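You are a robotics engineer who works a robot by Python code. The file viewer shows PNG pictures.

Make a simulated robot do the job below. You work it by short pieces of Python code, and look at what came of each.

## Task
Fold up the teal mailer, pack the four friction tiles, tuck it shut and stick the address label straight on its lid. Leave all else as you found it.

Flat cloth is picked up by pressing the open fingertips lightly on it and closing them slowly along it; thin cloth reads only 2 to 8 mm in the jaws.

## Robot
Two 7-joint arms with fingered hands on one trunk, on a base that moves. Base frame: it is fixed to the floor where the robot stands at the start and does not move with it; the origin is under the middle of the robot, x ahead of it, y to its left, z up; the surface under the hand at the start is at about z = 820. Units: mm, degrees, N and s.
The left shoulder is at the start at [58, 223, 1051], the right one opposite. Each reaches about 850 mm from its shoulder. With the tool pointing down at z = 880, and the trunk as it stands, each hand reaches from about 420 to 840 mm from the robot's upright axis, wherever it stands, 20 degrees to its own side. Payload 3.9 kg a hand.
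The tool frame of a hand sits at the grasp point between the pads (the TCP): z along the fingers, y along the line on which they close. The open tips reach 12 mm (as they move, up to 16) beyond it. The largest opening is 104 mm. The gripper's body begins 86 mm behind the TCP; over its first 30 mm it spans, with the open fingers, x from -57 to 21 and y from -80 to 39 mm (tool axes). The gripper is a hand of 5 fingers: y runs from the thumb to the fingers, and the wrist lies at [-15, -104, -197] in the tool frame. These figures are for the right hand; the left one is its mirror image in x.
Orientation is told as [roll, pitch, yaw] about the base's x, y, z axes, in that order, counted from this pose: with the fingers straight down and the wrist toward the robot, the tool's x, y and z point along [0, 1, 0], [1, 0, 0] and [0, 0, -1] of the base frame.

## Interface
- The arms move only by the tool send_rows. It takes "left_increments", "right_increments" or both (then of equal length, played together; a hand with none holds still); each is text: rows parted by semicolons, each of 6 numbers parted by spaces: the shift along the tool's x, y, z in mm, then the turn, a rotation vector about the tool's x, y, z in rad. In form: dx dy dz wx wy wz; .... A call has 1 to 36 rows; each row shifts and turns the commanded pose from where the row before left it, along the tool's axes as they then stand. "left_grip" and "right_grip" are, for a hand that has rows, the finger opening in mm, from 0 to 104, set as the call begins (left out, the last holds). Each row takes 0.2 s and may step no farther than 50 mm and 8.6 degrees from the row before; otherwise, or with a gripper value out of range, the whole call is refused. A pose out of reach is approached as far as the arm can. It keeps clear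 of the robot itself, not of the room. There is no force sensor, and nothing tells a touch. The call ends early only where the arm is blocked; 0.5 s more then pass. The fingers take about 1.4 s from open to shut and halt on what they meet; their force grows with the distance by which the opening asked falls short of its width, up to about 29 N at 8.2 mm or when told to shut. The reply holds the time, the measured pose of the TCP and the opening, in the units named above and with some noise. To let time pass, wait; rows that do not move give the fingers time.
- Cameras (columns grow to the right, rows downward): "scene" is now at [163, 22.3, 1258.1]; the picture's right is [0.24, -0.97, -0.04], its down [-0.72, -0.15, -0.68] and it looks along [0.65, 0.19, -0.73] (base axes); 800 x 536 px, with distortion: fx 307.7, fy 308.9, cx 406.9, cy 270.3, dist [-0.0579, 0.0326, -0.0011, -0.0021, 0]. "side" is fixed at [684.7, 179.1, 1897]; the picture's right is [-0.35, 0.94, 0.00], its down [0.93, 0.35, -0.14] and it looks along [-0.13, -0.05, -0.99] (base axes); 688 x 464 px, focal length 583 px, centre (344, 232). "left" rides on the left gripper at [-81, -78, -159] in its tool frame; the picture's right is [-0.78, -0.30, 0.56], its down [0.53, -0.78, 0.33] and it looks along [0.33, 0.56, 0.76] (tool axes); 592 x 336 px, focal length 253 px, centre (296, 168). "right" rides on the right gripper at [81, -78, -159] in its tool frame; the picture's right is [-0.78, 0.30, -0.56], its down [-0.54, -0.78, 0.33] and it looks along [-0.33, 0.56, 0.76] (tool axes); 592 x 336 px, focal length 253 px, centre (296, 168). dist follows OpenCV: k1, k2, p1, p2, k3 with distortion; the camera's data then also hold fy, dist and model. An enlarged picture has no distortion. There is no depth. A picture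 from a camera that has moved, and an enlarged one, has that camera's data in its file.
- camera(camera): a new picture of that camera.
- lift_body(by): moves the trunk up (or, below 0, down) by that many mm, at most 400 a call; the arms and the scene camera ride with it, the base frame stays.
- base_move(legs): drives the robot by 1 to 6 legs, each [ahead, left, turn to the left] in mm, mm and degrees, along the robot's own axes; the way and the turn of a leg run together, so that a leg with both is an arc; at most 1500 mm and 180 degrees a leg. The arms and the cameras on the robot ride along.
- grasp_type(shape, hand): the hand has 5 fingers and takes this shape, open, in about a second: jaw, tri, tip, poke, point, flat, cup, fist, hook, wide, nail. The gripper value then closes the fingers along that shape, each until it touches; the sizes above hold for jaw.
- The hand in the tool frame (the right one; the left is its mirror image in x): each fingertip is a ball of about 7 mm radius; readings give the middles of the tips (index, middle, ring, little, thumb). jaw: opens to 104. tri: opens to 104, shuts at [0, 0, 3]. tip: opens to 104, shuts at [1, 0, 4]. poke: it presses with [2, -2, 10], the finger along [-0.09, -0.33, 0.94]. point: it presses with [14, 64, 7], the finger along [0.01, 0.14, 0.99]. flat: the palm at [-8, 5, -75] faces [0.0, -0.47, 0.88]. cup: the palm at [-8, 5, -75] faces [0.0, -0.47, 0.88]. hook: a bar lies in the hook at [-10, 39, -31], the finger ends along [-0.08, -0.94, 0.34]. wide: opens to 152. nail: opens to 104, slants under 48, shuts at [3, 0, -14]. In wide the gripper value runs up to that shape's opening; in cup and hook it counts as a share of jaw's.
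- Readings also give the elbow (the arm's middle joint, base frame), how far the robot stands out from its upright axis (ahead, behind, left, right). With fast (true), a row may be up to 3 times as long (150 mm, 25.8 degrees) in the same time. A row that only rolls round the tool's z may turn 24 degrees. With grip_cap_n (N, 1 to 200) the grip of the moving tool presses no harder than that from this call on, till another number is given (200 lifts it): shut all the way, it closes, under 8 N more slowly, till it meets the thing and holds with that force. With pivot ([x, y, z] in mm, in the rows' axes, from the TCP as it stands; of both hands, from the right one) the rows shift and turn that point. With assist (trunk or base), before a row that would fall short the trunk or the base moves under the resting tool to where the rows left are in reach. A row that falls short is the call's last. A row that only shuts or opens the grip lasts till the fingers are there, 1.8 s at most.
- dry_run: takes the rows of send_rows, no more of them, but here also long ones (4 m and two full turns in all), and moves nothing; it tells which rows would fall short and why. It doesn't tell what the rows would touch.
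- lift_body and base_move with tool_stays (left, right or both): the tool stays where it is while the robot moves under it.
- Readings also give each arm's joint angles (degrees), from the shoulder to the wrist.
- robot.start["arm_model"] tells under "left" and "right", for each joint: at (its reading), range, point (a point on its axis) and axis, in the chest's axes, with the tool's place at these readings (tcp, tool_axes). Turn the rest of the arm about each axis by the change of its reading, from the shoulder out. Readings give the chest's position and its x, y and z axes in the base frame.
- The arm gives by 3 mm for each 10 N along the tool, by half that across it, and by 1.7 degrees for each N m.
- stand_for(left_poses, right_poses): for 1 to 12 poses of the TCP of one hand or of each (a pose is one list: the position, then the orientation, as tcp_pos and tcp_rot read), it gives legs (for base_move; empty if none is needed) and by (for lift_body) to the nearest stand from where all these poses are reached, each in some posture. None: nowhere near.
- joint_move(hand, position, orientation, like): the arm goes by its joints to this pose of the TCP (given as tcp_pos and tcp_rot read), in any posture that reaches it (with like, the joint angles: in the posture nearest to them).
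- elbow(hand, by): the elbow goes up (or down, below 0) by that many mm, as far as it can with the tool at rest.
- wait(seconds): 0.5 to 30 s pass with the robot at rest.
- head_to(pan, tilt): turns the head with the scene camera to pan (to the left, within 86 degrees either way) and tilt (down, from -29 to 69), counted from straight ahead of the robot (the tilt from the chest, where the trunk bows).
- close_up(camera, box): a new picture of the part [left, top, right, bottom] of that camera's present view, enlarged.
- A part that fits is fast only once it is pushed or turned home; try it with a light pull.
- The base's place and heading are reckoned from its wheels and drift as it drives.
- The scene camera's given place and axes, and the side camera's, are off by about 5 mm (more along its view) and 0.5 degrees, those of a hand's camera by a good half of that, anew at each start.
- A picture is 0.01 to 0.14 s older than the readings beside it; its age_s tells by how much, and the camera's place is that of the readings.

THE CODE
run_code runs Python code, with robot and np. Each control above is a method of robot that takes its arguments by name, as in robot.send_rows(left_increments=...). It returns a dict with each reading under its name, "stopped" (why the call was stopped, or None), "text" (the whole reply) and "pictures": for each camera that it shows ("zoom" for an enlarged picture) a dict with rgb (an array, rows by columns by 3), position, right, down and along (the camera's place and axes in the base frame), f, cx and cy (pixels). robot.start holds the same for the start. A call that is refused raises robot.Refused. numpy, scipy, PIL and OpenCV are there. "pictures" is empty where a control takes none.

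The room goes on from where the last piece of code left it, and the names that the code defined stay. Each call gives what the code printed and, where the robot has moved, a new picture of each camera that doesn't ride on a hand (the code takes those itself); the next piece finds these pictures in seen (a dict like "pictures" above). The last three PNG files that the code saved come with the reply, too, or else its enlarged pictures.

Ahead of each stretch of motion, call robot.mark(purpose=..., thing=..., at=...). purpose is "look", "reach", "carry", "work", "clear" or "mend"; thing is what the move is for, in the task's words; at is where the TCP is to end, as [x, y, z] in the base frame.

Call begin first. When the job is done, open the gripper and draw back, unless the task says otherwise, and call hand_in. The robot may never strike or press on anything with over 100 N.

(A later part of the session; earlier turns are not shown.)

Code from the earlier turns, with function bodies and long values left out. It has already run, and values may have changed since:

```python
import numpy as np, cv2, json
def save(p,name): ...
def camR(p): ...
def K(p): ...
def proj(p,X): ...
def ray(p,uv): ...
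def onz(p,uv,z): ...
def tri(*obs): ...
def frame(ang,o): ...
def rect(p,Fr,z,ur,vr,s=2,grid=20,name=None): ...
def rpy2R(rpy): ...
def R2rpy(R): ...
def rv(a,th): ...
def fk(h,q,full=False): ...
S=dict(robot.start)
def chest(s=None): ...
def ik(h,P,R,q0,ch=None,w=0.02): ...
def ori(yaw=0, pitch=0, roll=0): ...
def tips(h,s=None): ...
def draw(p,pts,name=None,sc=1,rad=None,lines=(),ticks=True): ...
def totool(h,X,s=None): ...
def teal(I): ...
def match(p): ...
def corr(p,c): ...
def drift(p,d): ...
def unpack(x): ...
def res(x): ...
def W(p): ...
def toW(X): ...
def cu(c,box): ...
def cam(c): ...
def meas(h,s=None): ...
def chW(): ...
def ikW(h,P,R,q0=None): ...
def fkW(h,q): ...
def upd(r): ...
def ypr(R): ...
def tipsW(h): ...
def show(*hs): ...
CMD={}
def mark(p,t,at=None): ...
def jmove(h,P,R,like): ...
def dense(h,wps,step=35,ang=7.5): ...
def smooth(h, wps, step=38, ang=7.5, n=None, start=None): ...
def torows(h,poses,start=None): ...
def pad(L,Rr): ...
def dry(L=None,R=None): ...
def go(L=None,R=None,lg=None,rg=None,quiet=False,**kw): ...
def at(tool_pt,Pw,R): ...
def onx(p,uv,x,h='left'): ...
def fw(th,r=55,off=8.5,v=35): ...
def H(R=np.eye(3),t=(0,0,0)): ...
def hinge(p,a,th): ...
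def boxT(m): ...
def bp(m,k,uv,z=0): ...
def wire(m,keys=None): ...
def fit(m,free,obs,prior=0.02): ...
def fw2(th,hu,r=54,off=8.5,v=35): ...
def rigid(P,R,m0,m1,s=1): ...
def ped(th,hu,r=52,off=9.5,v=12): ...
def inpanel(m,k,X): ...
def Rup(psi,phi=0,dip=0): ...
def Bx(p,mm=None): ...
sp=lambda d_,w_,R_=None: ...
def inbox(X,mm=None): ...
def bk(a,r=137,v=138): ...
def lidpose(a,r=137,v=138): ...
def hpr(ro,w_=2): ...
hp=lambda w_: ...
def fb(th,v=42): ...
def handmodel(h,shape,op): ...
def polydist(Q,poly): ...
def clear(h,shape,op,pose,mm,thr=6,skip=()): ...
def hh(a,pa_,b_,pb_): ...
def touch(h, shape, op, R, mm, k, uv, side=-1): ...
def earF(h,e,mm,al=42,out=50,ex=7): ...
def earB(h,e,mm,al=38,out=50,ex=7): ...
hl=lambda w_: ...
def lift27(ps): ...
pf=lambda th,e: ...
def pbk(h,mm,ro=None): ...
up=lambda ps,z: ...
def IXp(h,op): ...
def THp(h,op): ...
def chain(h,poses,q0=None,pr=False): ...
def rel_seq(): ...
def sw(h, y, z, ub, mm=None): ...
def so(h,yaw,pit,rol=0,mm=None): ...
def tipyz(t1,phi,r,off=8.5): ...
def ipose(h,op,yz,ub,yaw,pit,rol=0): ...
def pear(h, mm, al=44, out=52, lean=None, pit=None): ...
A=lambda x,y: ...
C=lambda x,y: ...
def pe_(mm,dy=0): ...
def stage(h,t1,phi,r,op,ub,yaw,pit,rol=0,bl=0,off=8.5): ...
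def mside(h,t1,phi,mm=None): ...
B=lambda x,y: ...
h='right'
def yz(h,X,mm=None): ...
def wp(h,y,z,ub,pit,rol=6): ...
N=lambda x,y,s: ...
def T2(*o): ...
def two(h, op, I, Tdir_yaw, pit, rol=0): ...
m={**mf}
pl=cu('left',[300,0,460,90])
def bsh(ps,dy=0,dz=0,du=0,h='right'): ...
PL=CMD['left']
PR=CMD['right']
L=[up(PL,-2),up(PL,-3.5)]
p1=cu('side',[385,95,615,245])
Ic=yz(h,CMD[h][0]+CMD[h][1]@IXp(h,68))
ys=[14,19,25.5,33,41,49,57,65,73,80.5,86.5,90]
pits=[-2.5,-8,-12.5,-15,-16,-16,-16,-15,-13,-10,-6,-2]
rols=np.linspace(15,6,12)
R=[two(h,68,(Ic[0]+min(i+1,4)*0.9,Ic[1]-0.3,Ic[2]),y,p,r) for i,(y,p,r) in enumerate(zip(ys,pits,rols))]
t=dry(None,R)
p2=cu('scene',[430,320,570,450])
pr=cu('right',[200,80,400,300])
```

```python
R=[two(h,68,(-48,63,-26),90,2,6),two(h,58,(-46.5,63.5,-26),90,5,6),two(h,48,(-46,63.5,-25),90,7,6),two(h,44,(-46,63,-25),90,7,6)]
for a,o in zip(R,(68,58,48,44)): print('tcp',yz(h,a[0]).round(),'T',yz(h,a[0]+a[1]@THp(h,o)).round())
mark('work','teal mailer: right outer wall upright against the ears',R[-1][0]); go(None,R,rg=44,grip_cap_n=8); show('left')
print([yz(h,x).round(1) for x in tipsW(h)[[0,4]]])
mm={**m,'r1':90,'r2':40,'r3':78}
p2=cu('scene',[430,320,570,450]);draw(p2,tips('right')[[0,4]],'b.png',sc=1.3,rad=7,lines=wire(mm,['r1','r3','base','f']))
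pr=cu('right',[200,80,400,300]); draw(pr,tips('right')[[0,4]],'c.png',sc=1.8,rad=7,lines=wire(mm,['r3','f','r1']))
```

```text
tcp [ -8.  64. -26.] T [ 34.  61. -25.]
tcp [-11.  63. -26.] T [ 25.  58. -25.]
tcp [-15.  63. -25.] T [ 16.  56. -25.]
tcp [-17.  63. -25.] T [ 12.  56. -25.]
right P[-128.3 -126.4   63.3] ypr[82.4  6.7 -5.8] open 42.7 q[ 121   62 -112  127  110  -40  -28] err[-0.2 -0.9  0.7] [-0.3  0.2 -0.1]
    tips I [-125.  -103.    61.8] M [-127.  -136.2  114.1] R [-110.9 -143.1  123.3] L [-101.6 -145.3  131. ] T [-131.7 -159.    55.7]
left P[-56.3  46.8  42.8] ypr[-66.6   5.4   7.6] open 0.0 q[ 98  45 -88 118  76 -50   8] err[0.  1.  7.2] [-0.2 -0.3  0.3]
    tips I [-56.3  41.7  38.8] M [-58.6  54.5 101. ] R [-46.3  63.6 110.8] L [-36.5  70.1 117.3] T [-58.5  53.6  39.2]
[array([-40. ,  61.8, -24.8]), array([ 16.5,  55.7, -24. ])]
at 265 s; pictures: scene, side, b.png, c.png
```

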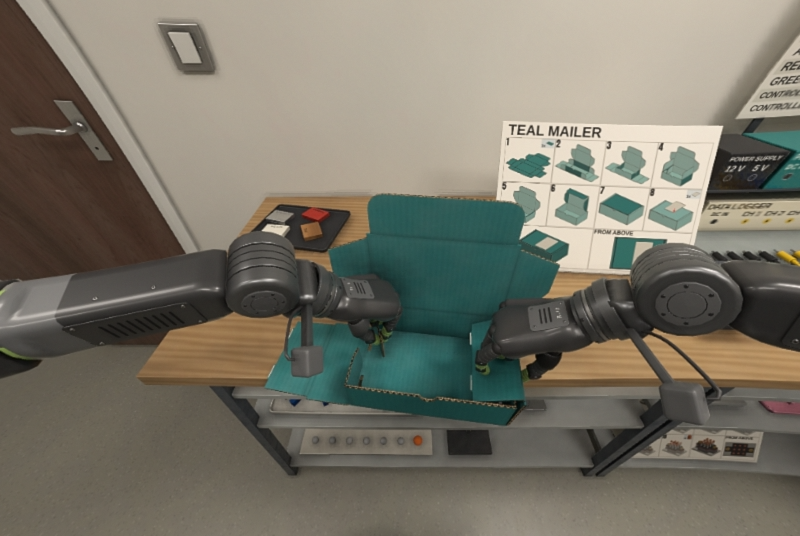

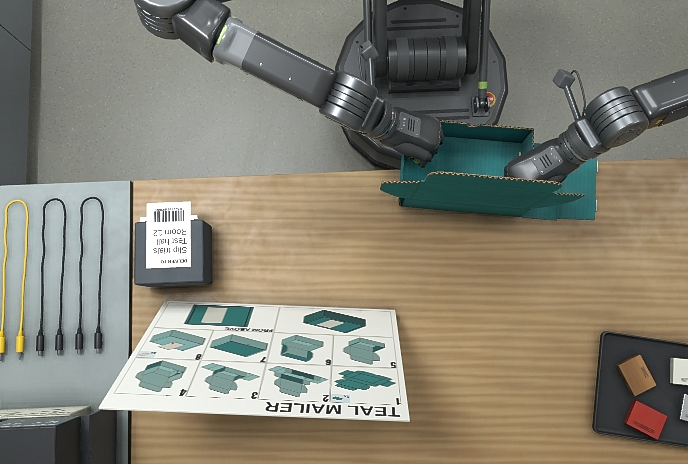

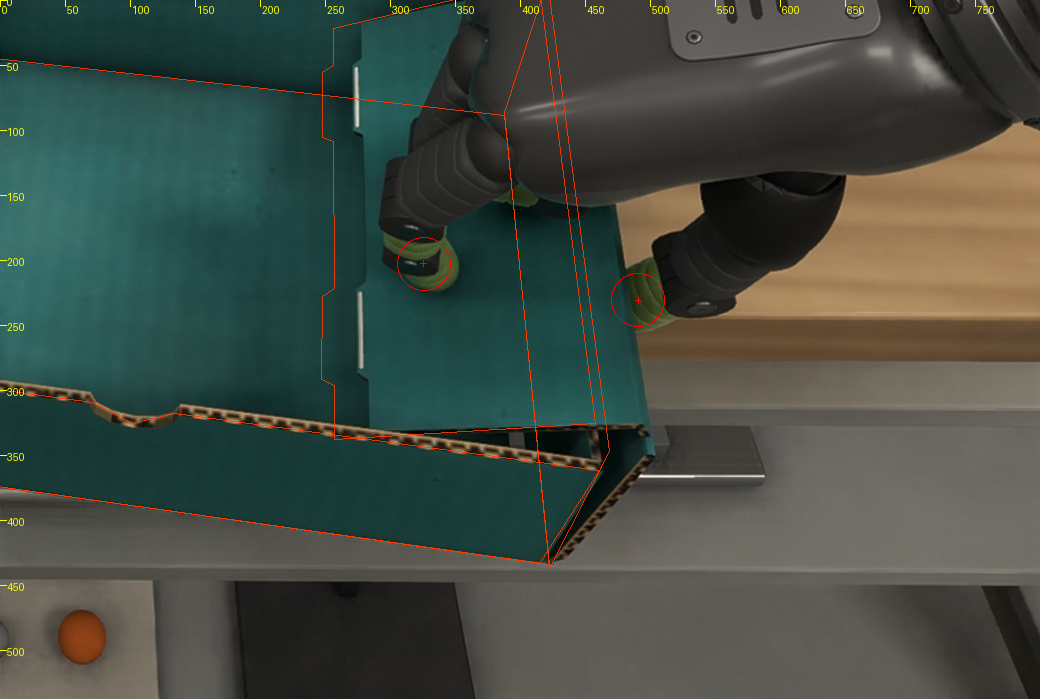

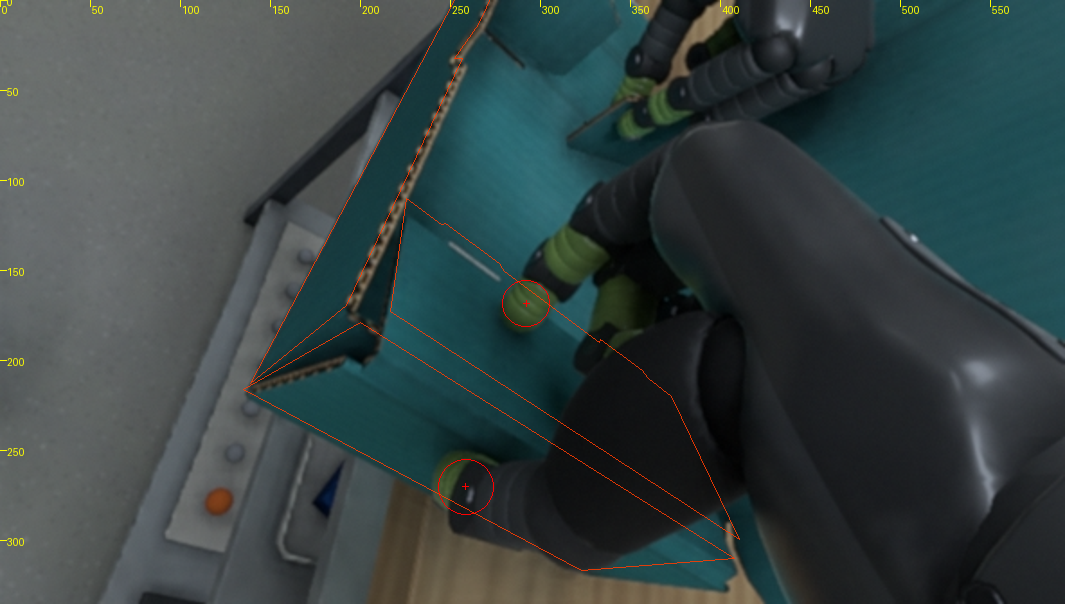

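```python
PR=CMD['right']; R=[bsh(PR,-4,0,0),bsh(PR,-8,-0.5,0)]
go(None,R)
print([yz(h,x).round(1) for x in tipsW(h)[[0,4]]],S['right_fingertips'])
p2=cu('scene',[430,320,570,450]);draw(p2,tips('right')[[0,4]],'b.png',sc=1.3,rad=7,lines=wire(mm,['r1','r3','base','f']))
pr=cu('right',[200,80,400,300]); draw(pr,tips('right')[[0,4]],'c.png',sc=1.8,rad=7,lines=wire(mm,['r3','f','r1']))
```

```text
right P[-127.4 -120.6   62.3] ypr[82.3  6.4 -5.8] open 51.1 q[ 121   61 -112  127  110  -39  -27] err[-0.3 -3.   0.2] [-0.6  0.3 -0.2]
    tips I [-123.2  -91.9   61.6] M [-126.1 -130.2  110.7] R [-110.2 -137.1  120. ] L [-101.2 -140.1  127.9] T [-131.3 -157.6   56.3]
[array([-51.2,  61.6, -24.4]), array([ 15. ,  56.3, -23.8])] [[0.1, 28.7, 3.9], [-7.5, -3.9, -48.6], [-25.1, -7.6, -56.7], [-35.2, -8.4, -63.7], [-0.9, -37.7, 1.9]]
at 266 s; pictures: scene, side, b.png, c.png
```

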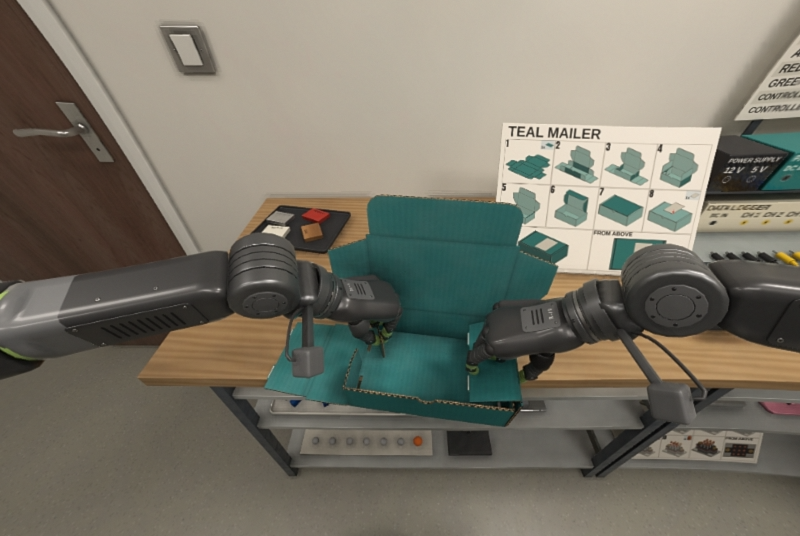

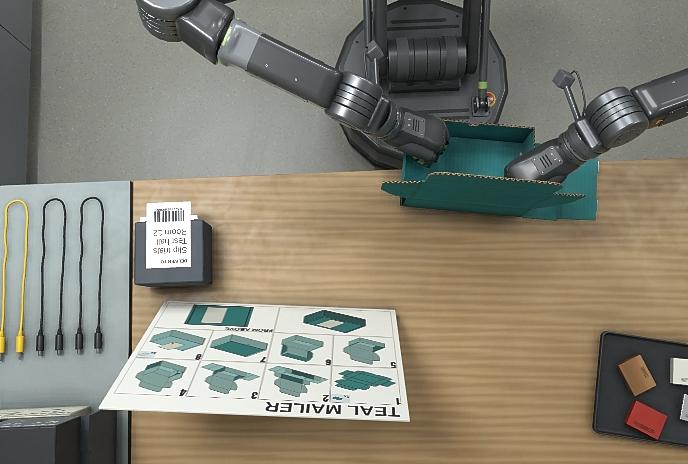

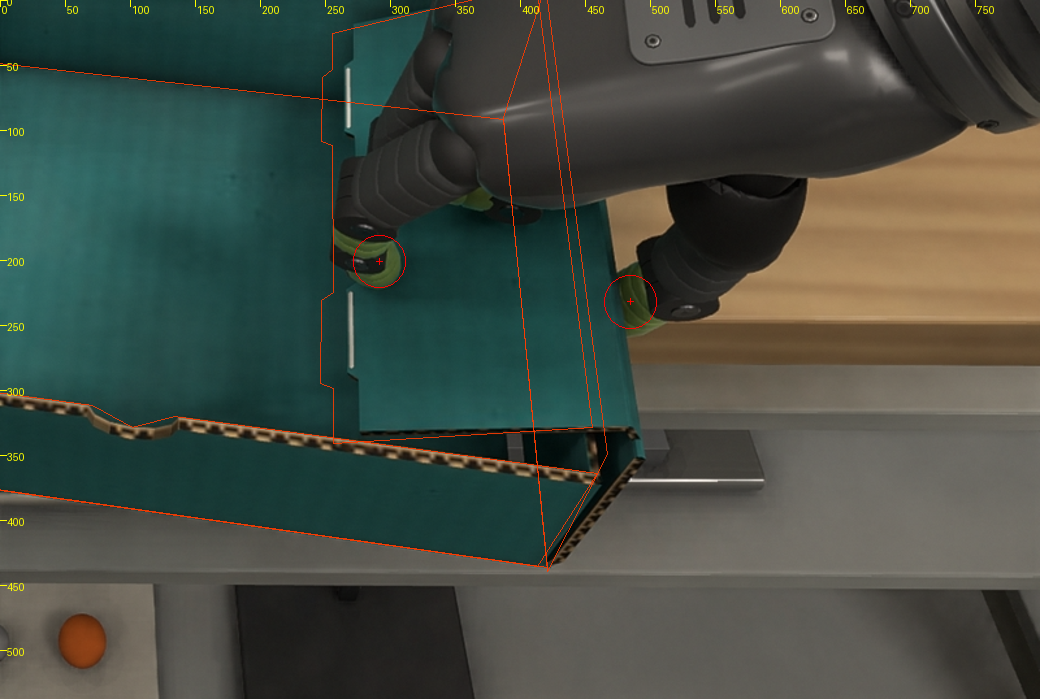

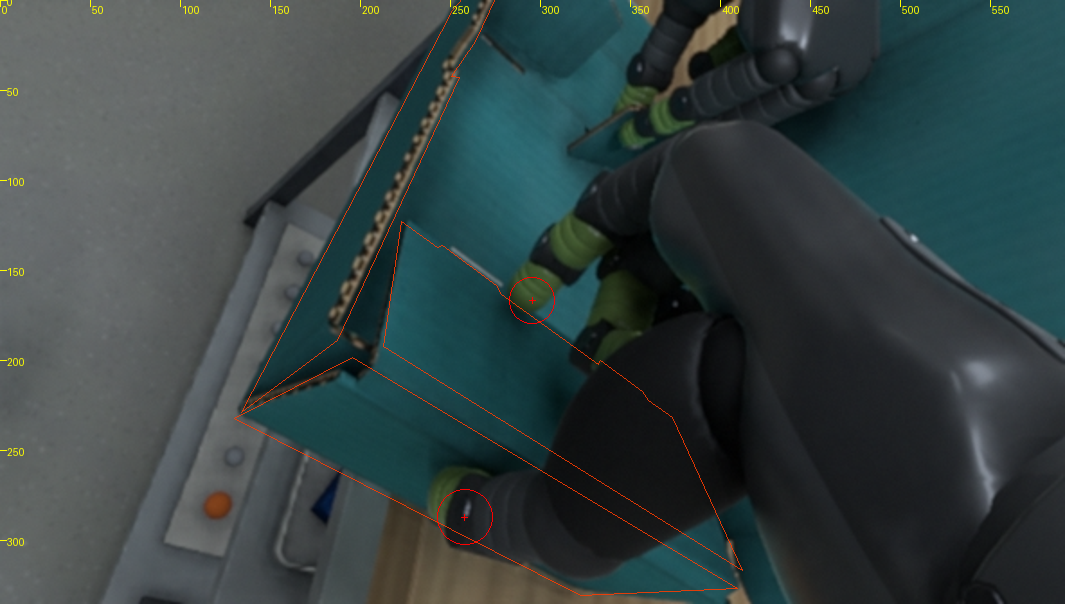

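```python
pa=cu('side',[392,180,428,215]); draw(pa,[],'a.png',sc=1.6)
pb=cu('left',[260,0,380,90]); draw(pb,[],'b.png',sc=2)
pc=cu('right',[300,190,400,300]); draw(pc,[],'c.png',sc=1.8)
```

```text
at 266 s; pictures: a.png, b.png, c.png
```

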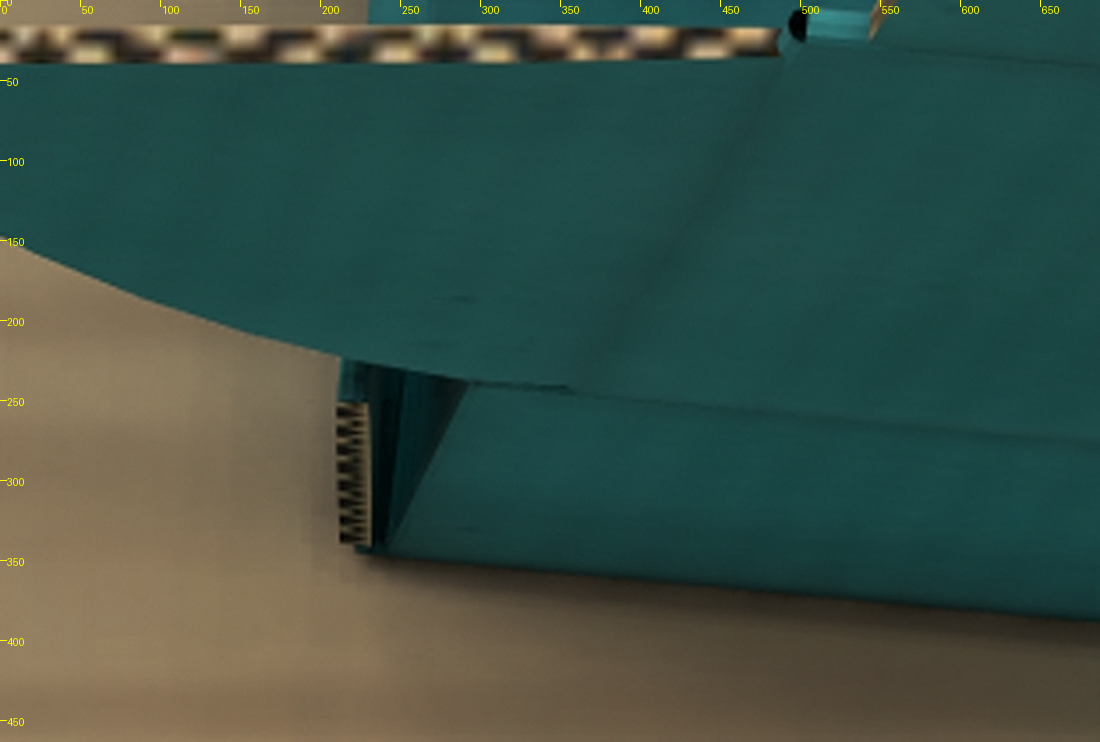

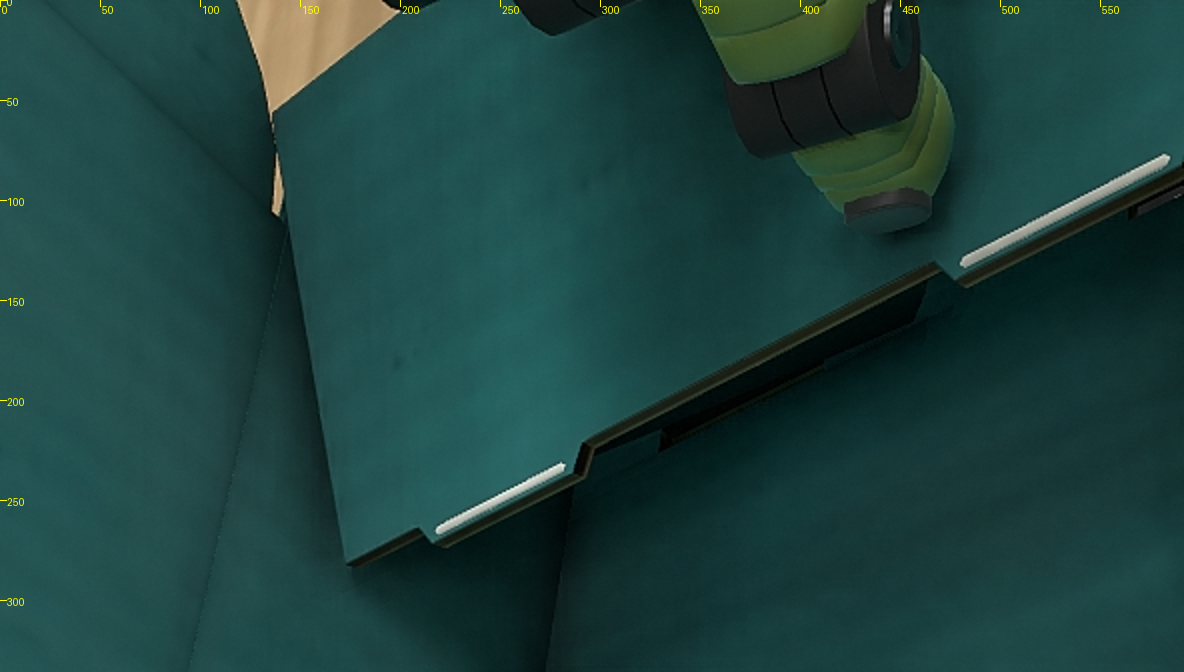

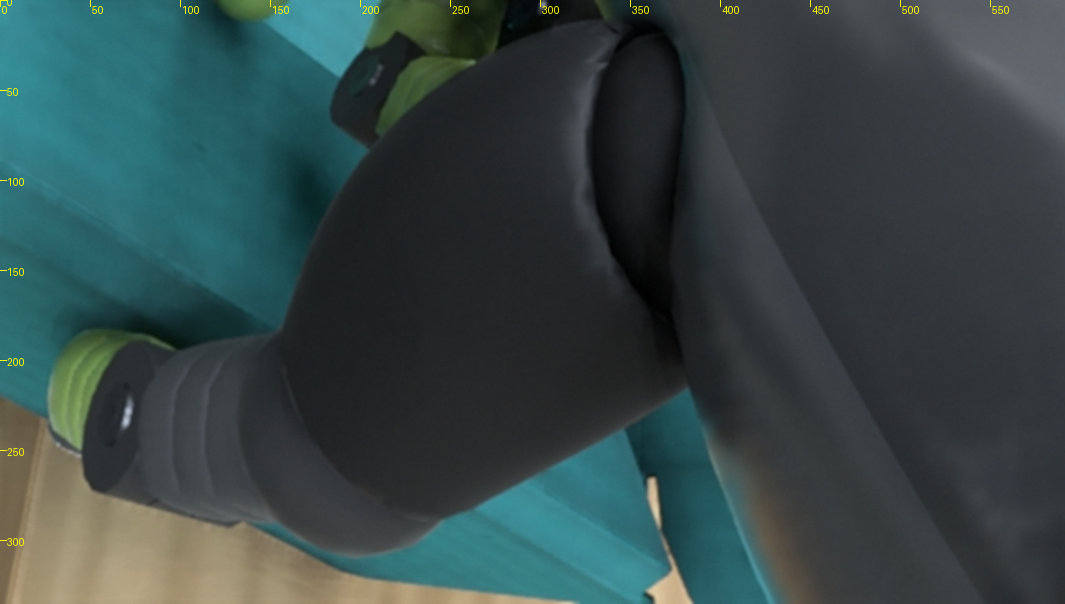

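```python
PL=CMD['left']; PR=CMD['right']
L=[bsh(PL,0,4,0.7,'left'),bsh(PL,0,7.5,1.8,'left')]; R=[bsh(PR,0.5,-1.5,0),bsh(PR,1.5,-4,0)]
mark('work','teal mailer: right outer wall upright against the ears',R[-1][0]); go(L,R)
print([yz(h,x).round(1) for x in tipsW(h)[[0,4]]],S['right_fingertips'])
p2=cu('scene',[430,320,570,450]);draw(p2,tips('right')[[0,4]],'b.png',sc=1.3,rad=7,lines=wire(mm,['r1','r3','base','f']))
pr=cu('right',[200,80,400,300]); draw(pr,tips('right')[[0,4]],'c.png',sc=1.8,rad=7,lines=wire(mm,['r3','f','r1']))
pb=cu('left',[260,0,380,90]); draw(pb,[],'a.png',sc=1.5)
```

```text
left P[-55.6  48.2  44.2] ypr[-66.4   4.9   7.5] open 0.0 q[ 98  45 -88 118  77 -50   8] err[-1.   2.6  1.1] [0.2 0.  0.4]
    tips I [-55.6  43.2  40.2] M [-57.6  55.5 102.5] R [-45.3  64.5 112.3] L [-35.5  71.1 118.8] T [-59.6  55.3  40.3]
right P[-128.6 -120.6   58. ] ypr[82.3  6.7 -5.7] open 42.3 q[ 121   61 -113  127  109  -38  -27] err[-1.3 -1.6 -0.1] [-0.3  0.3 -0.2]
    tips I [-124.7  -90.7   57.4] M [-127.3 -130.5  106.3] R [-110.7 -136.5  114.4] L [-101.1 -139.8  122.7] T [-131.2 -144.9   52.1]
[array([-52.2,  57.4, -26.1]), array([  2.4,  52.1, -25.4])] [[0.6, 29.9, 4.1], [-7.5, -3.9, -48.6], [-25.5, -6.7, -55.3], [-36.2, -7.7, -62.8], [-0.4, -25.0, 3.1]]
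at 267 s; pictures: scene, side, b.png, c.png, a.png
```

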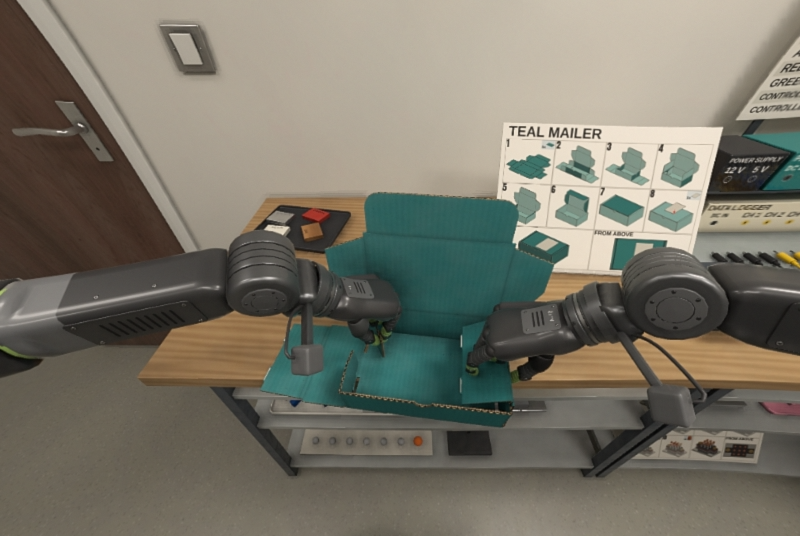

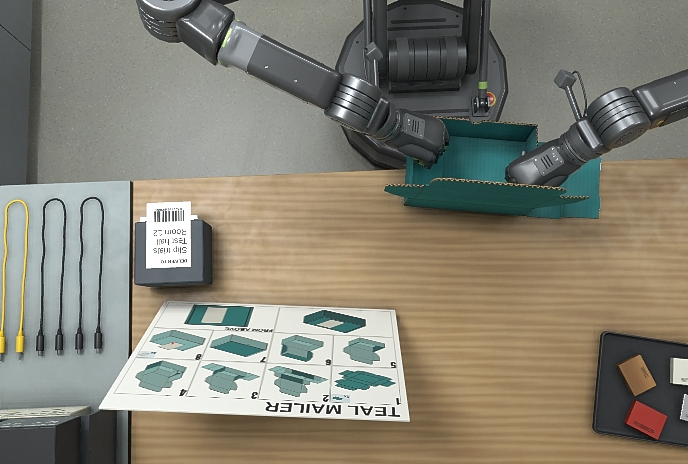

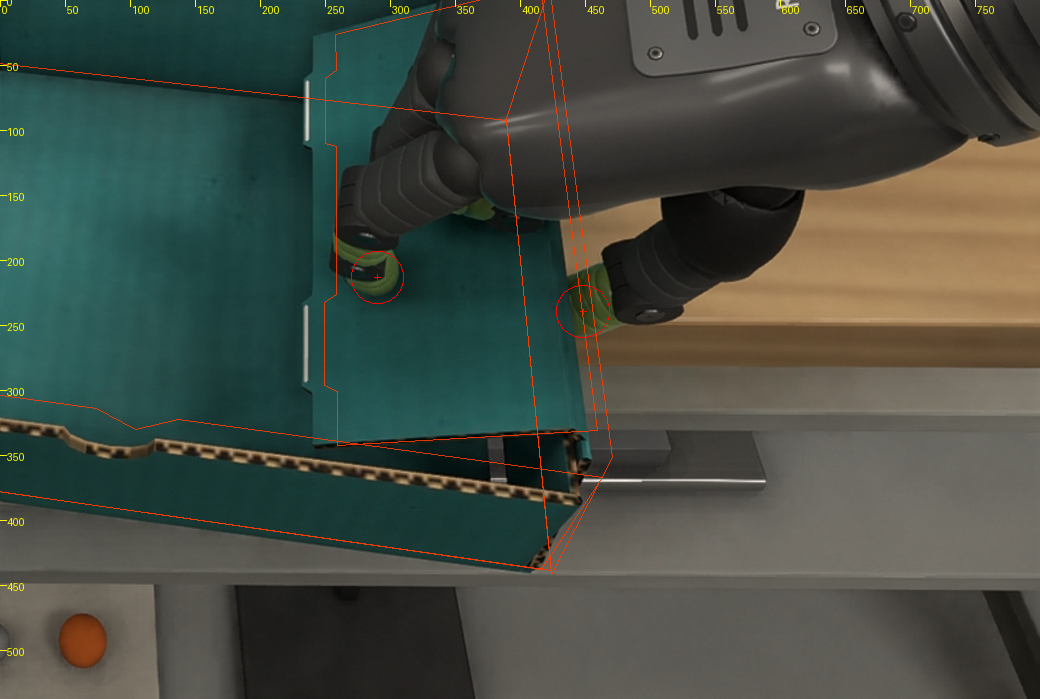

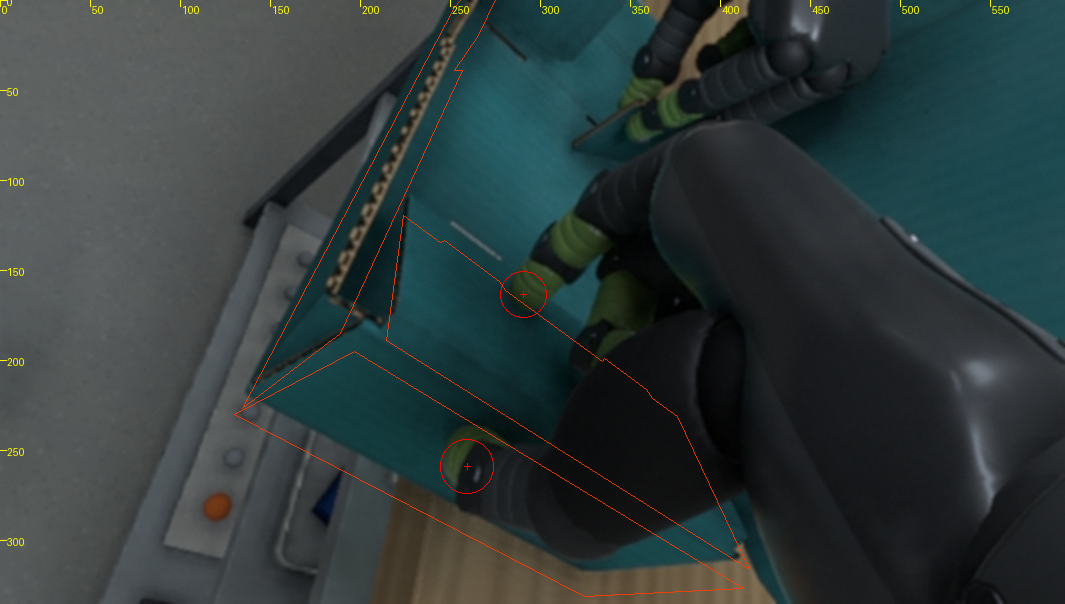

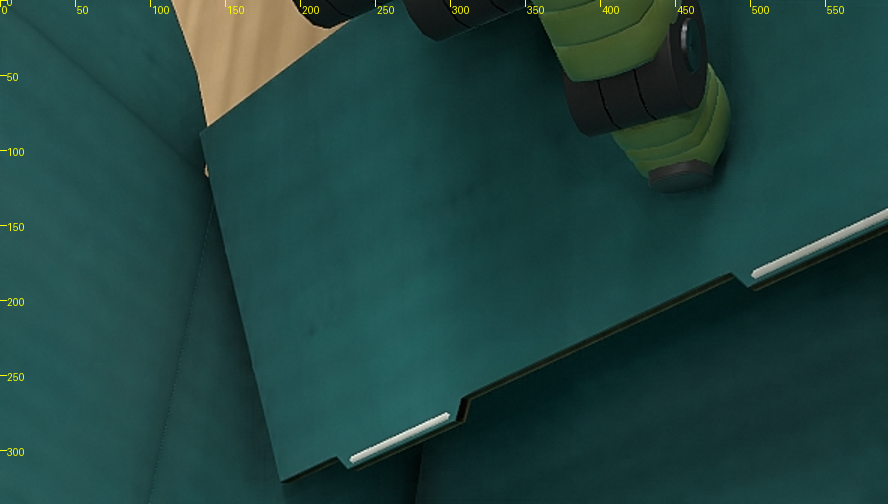

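```python
p1=cu('side',[385,95,615,245]);draw(p1,[],'a.png',sc=1.5)
pc=cu('scene',[485,385,525,430]); draw(pc,[],'c.png',sc=1.3)
pa=cu('right',[225,130,285,220]); draw(pa,[],'b.png',sc=2)
```

```text
at 267 s; pictures: a.png, c.png, b.png
```

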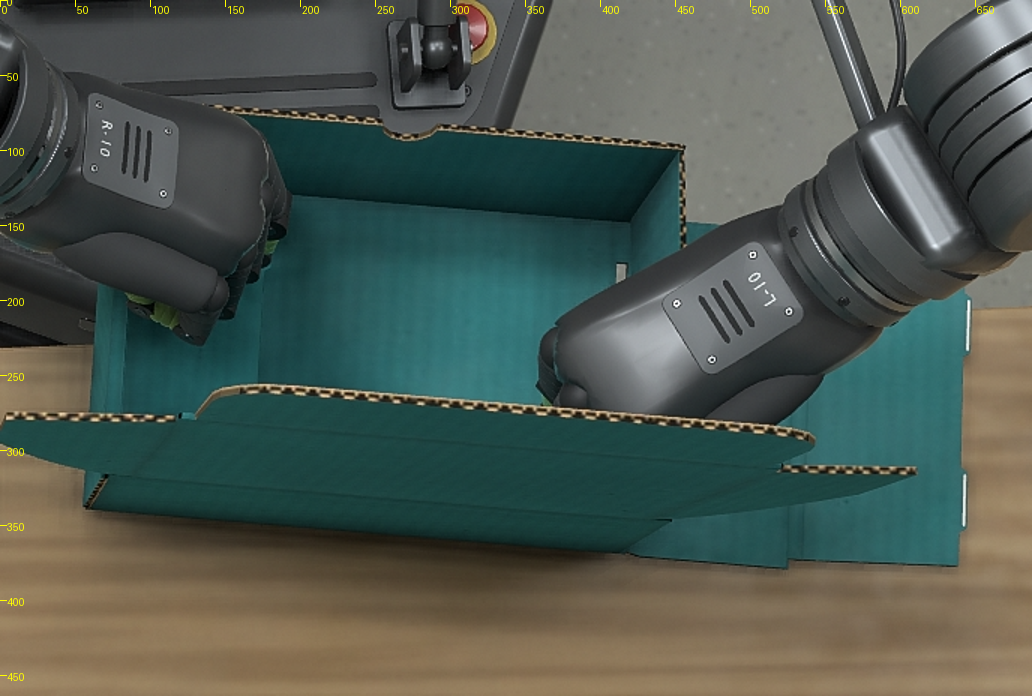

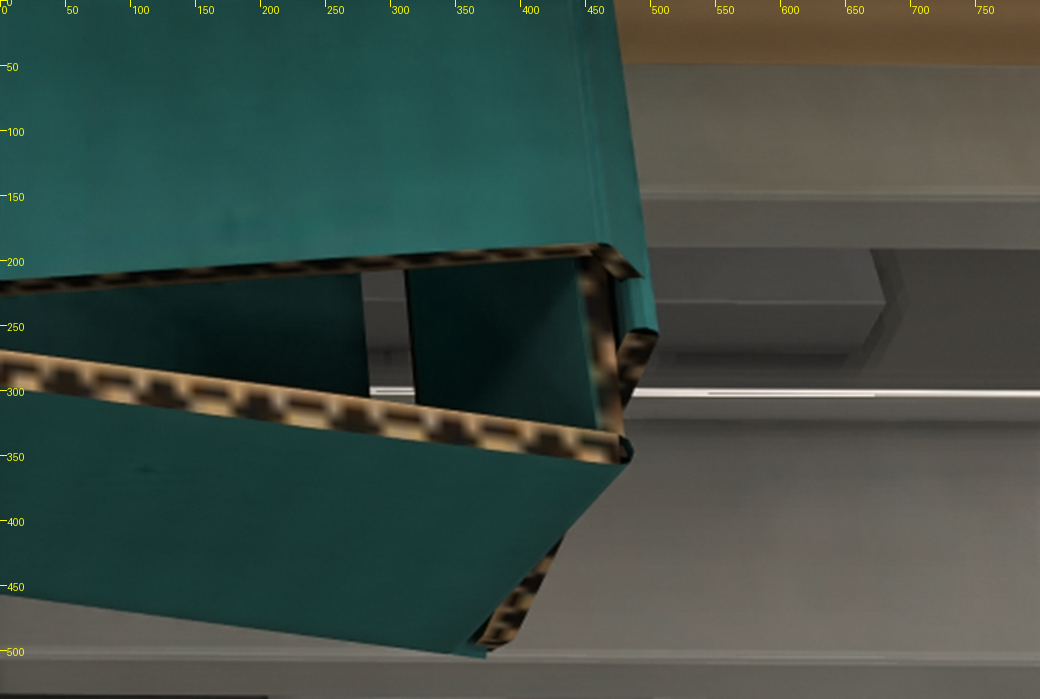

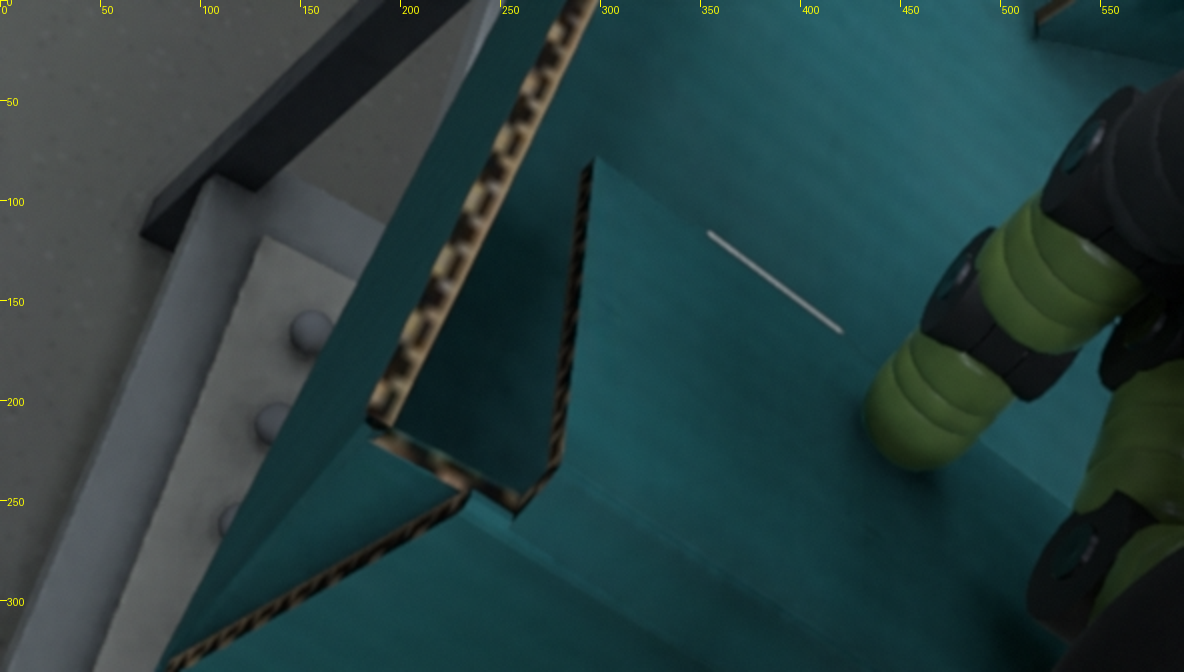

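```python
obs=[(pa,'r1',(-73,-180.5),N(463,498,2)),(pc,'r1',(-73,-180.5),N(641,333,1.3)),(pa,'r3',(-69,-186.5),N(556,462,2)),(pc,'r3',(-69,-186.5),N(598,250,1.3)),(pa,'r3',(-66.5,-251.5),N(589,163,2)),(p2,'r3',(-66.5,-251.5),N(313,444,1.3)),(p2,'r3',(66.5,-251.5),N(313,38,1.3)),(pa,'f',(-139,-110),N(382,418,2)),(pc,'f',(-139,-110),N(618,449,1.3)),(pc,'r1',(-73,-112.5),N(495,643,1.3)),
(p1,'r1',(73,-112.5),N(88,508,1.5)),(p1,'l3',(66.5,251.5,1),N(958,566,1.5)),(p1,'f',(-139,110),N(683,147,1.5)),(p1,'wl',(252,160),N(916,470,1.5)),(p1,'b',(140,110),N(672,520,1.5))]
mf=fit({**m,'r1':90,'r2':45,'r3':70,'f':79},['u','v','yaw','f','b','lid','r1','r2','r3'],obs,prior=0.005)
m={**mf}; print([yz(h,x).round(1) for x in tipsW(h)[[0,4]]],yz(h,CMD[h][0]))
for nm,a,b_ in (('outer top',N(463,498,2),N(641,333,1.3)),('hinge3',N(556,462,2),N(598,250,1.3)),('spine start',N(515,513,2),N(632,275,1.3)),('fw corner',N(382,418,2),N(618,449,1.3))): print(nm,T2((pa,a),(pc,b_)))
```

```text
{'u': -92.2, 'v': -27.4, 'yaw': -7.0, 'f': 81.4, 'b': 91.1, 'lid': -4.5, 'r1': 90.9, 'r2': 32.0, 'r3': 85.4} res [0.4 0.8 1.4 0.  0.4 1.2 1.  1.9 0.3 2.6 1.3 0.2 0.5 0.4 0.2]
[array([-45.7,  57.4, -24.6]), array([  8.9,  52.1, -24.3])] [-17.3  58.1 -23.6]
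outer top (array([ -0.6,  70.2, -73.8]), [0.0, 0.0])
hinge3 (array([ -4.8,  75.8, -69.8]), [0.1, 0.1])
spine start (array([ -1.1,  71.7, -69.6]), [0.0, 0.0])
fw corner (array([ -3.4,  69.3, -82.9]), [0.3, 0.3])
at 267 s; pictures: none, as the robot has not moved
```

```python
R=[wp(h,-12,56,-23,1),wp(h,-6,55,-22,-5),wp(h,-3,55,-22,-9),wp(h,-3,55,-22,-9)]
mark('work','teal mailer: press the right inner wall out against the ears',R[-1][0]); go(None,R,rg=0,grip_cap_n=15); show('left')
print([yz(h,x).round(1) for x in tipsW(h)[[0,4]]],S['right_fingertips'])
mm=mside(h,90,180)
p2=cu('scene',[430,320,570,450]);draw(p2,tips('right')[[0,4]],'b.png',sc=1.3,rad=7,lines=wire(mm,['r1','r3','base','f']))
pr=cu('right',[200,80,400,300]); draw(pr,[],'c.png',sc=1.8)
pb=cu('left',[260,0,460,130]); draw(pb,[],'a.png',sc=1.8)
```

```text
right P[-128.3 -130.9   55.2] ypr[83.  -8.7 -6. ] open 24.9 q[ 129   52 -116  125  106  -49  -18] err[-0.9  2.5  0.2] [ 0.3 -0.  -0. ]
    tips I [-126.4 -113.7   49. ] M [-125.5 -125.4  113.7] R [-109.6 -128.9  121.6] L [-100.2 -130.7  128.3] T [-131.4 -146.5   55. ]
left P[-56.9  47.3  45. ] ypr[-66.8   4.9   7.4] open 0.0 q[ 99  45 -88 118  78 -51   8] err[-2.4  1.8  1.9] [0.2 0.1 0. ]
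    tips I [-57.   42.3  41. ] M [-58.8  54.7 103.3] R [-46.4  63.7 113.1] L [-36.5  70.1 119.6] T [-60.9  54.4  41.1]
[array([-22.7,  49. , -23.4]), array([ 10.5,  55. , -24.4])] [[0.6, 18.1, 3.5], [-8.2, -3.1, -58.2], [-25.1, -5.8, -64.0], [-35.3, -7.4, -69.5], [1.5, -15.6, 2.4]]
at 269 s; pictures: scene, side, b.png, c.png, a.png
```

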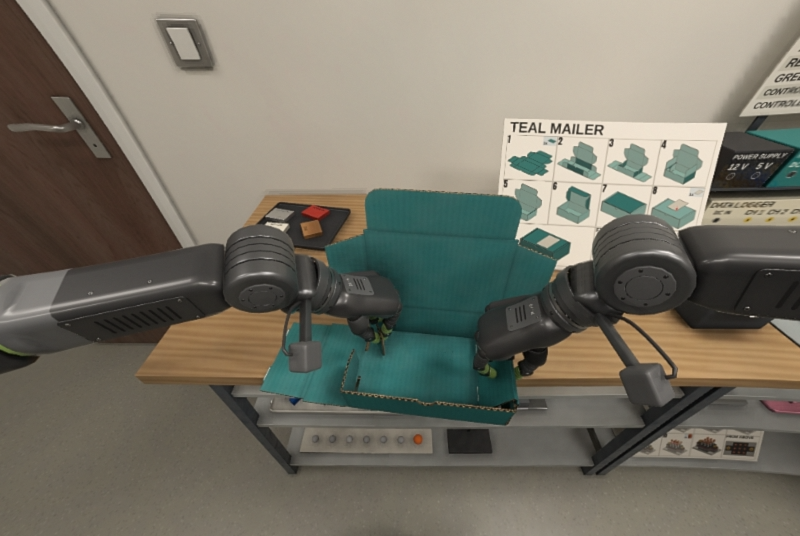

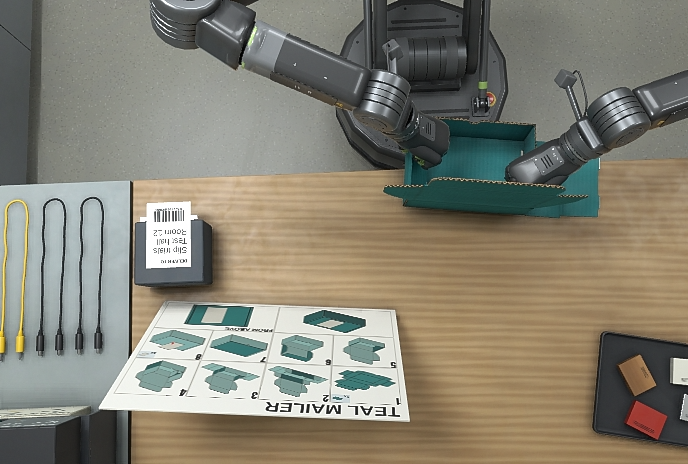

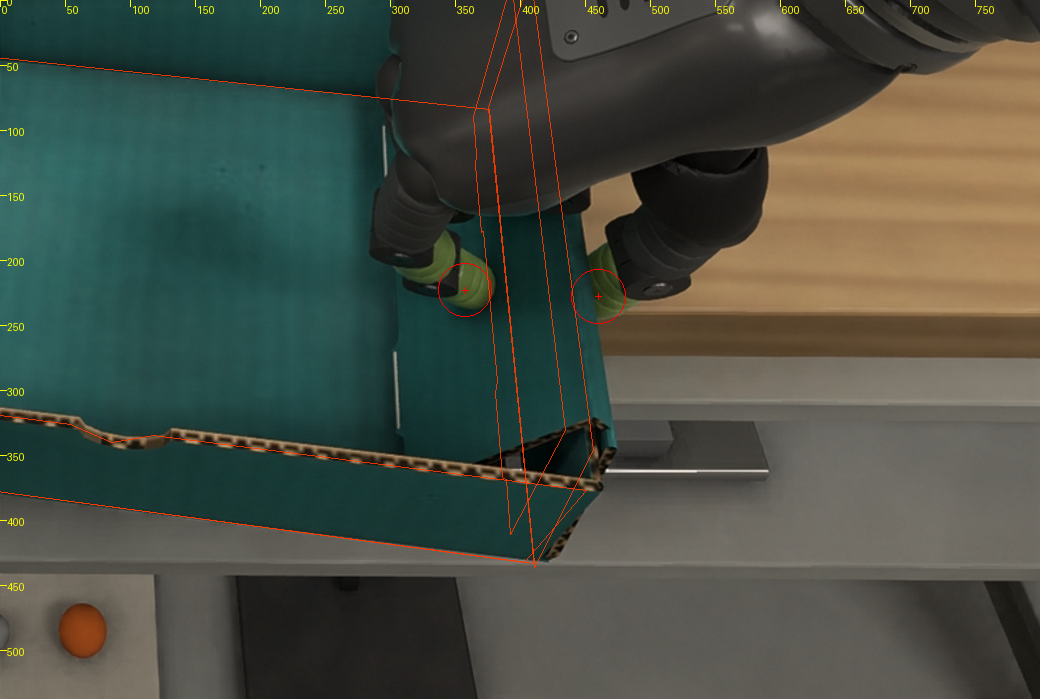

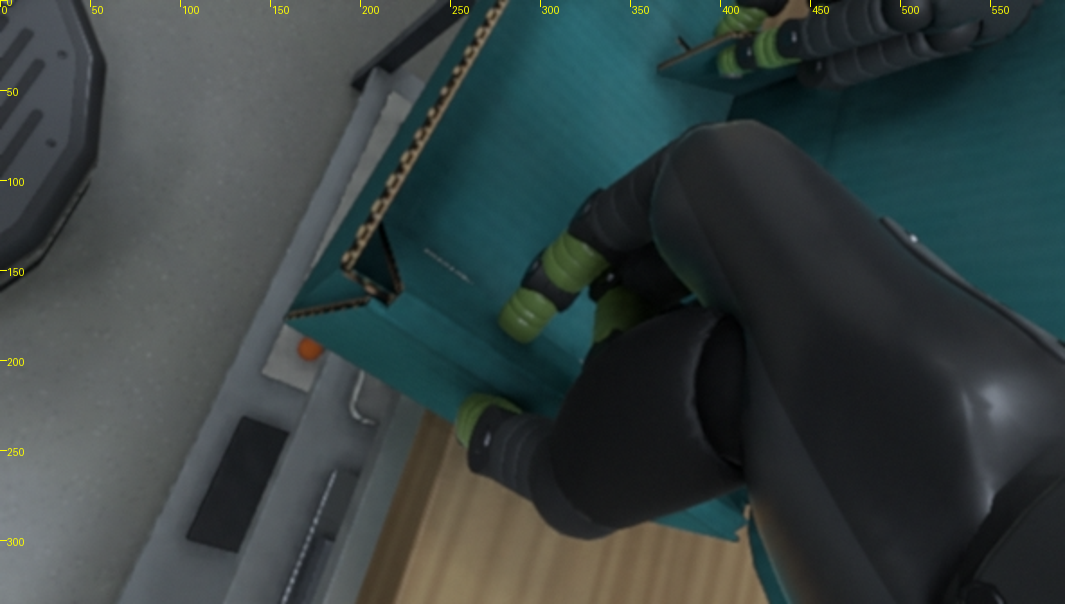

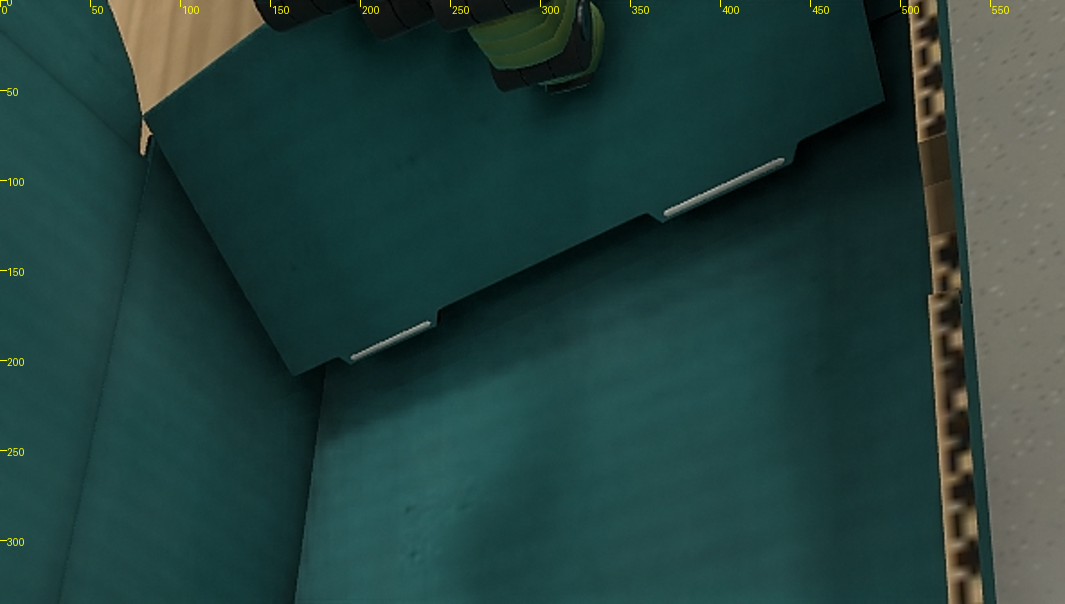

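```python
pc=cu('scene',[485,385,525,430]); draw(pc,[],'c.png',sc=1.3)
pa=cu('right',[225,130,285,200]); draw(pa,[],'b.png',sc=2)
```

```text
at 269 s; pictures: c.png, b.png
```

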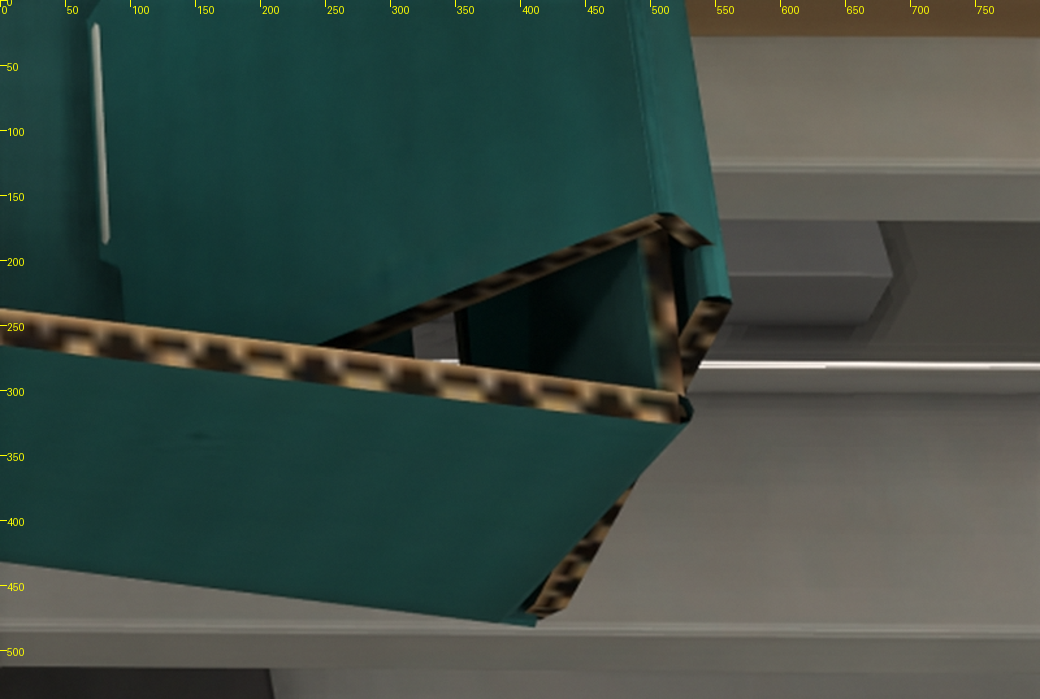

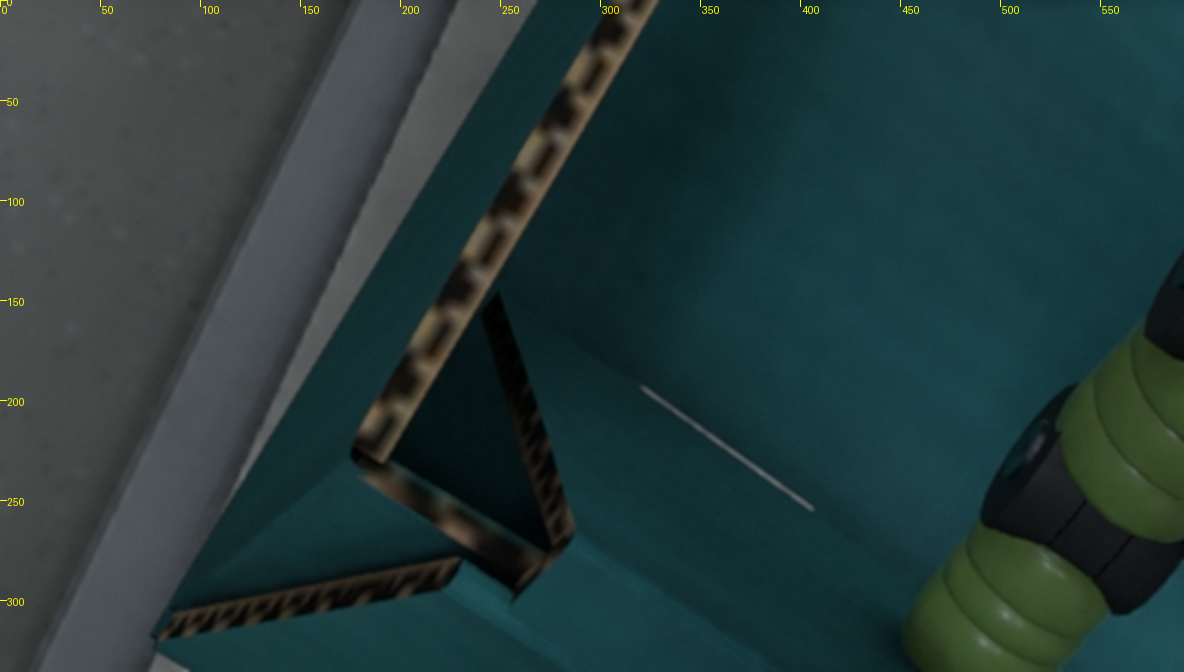

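```python
for nm,a,b_ in (('outer top',N(452,570,2),N(716,302,1.3)),('hinge3',N(563,538,2),N(663,222,1.3)),('spine start',N(514,592,2),N(702,245,1.3)),('fw corner',N(368,455,2),N(680,410,1.3)),('tab',N(641,387,2),N(106,242,1.3)),('outer bottom',N(165,628,2),N(546,610,1.3))): print(nm,T2((pa,a),(pc,b_)))
```

```text
outer top (array([  3.8,  70.3, -73.2]), [0.4, 0.4])
hinge3 (array([ -0.8,  74.3, -69. ]), [0.4, 0.4])
spine start (array([  3. ,  71.2, -69. ]), [0.4, 0.4])
fw corner (array([  0.1,  68.9, -81.6]), [0.2, 0.2])
tab (array([-36.8,  18.6, -49.2]), [0.6, 0.6])
outer bottom (array([  3. ,   8.8, -73.1]), [0.2, 0.2])
at 269 s; pictures: none, as the robot has not moved
```

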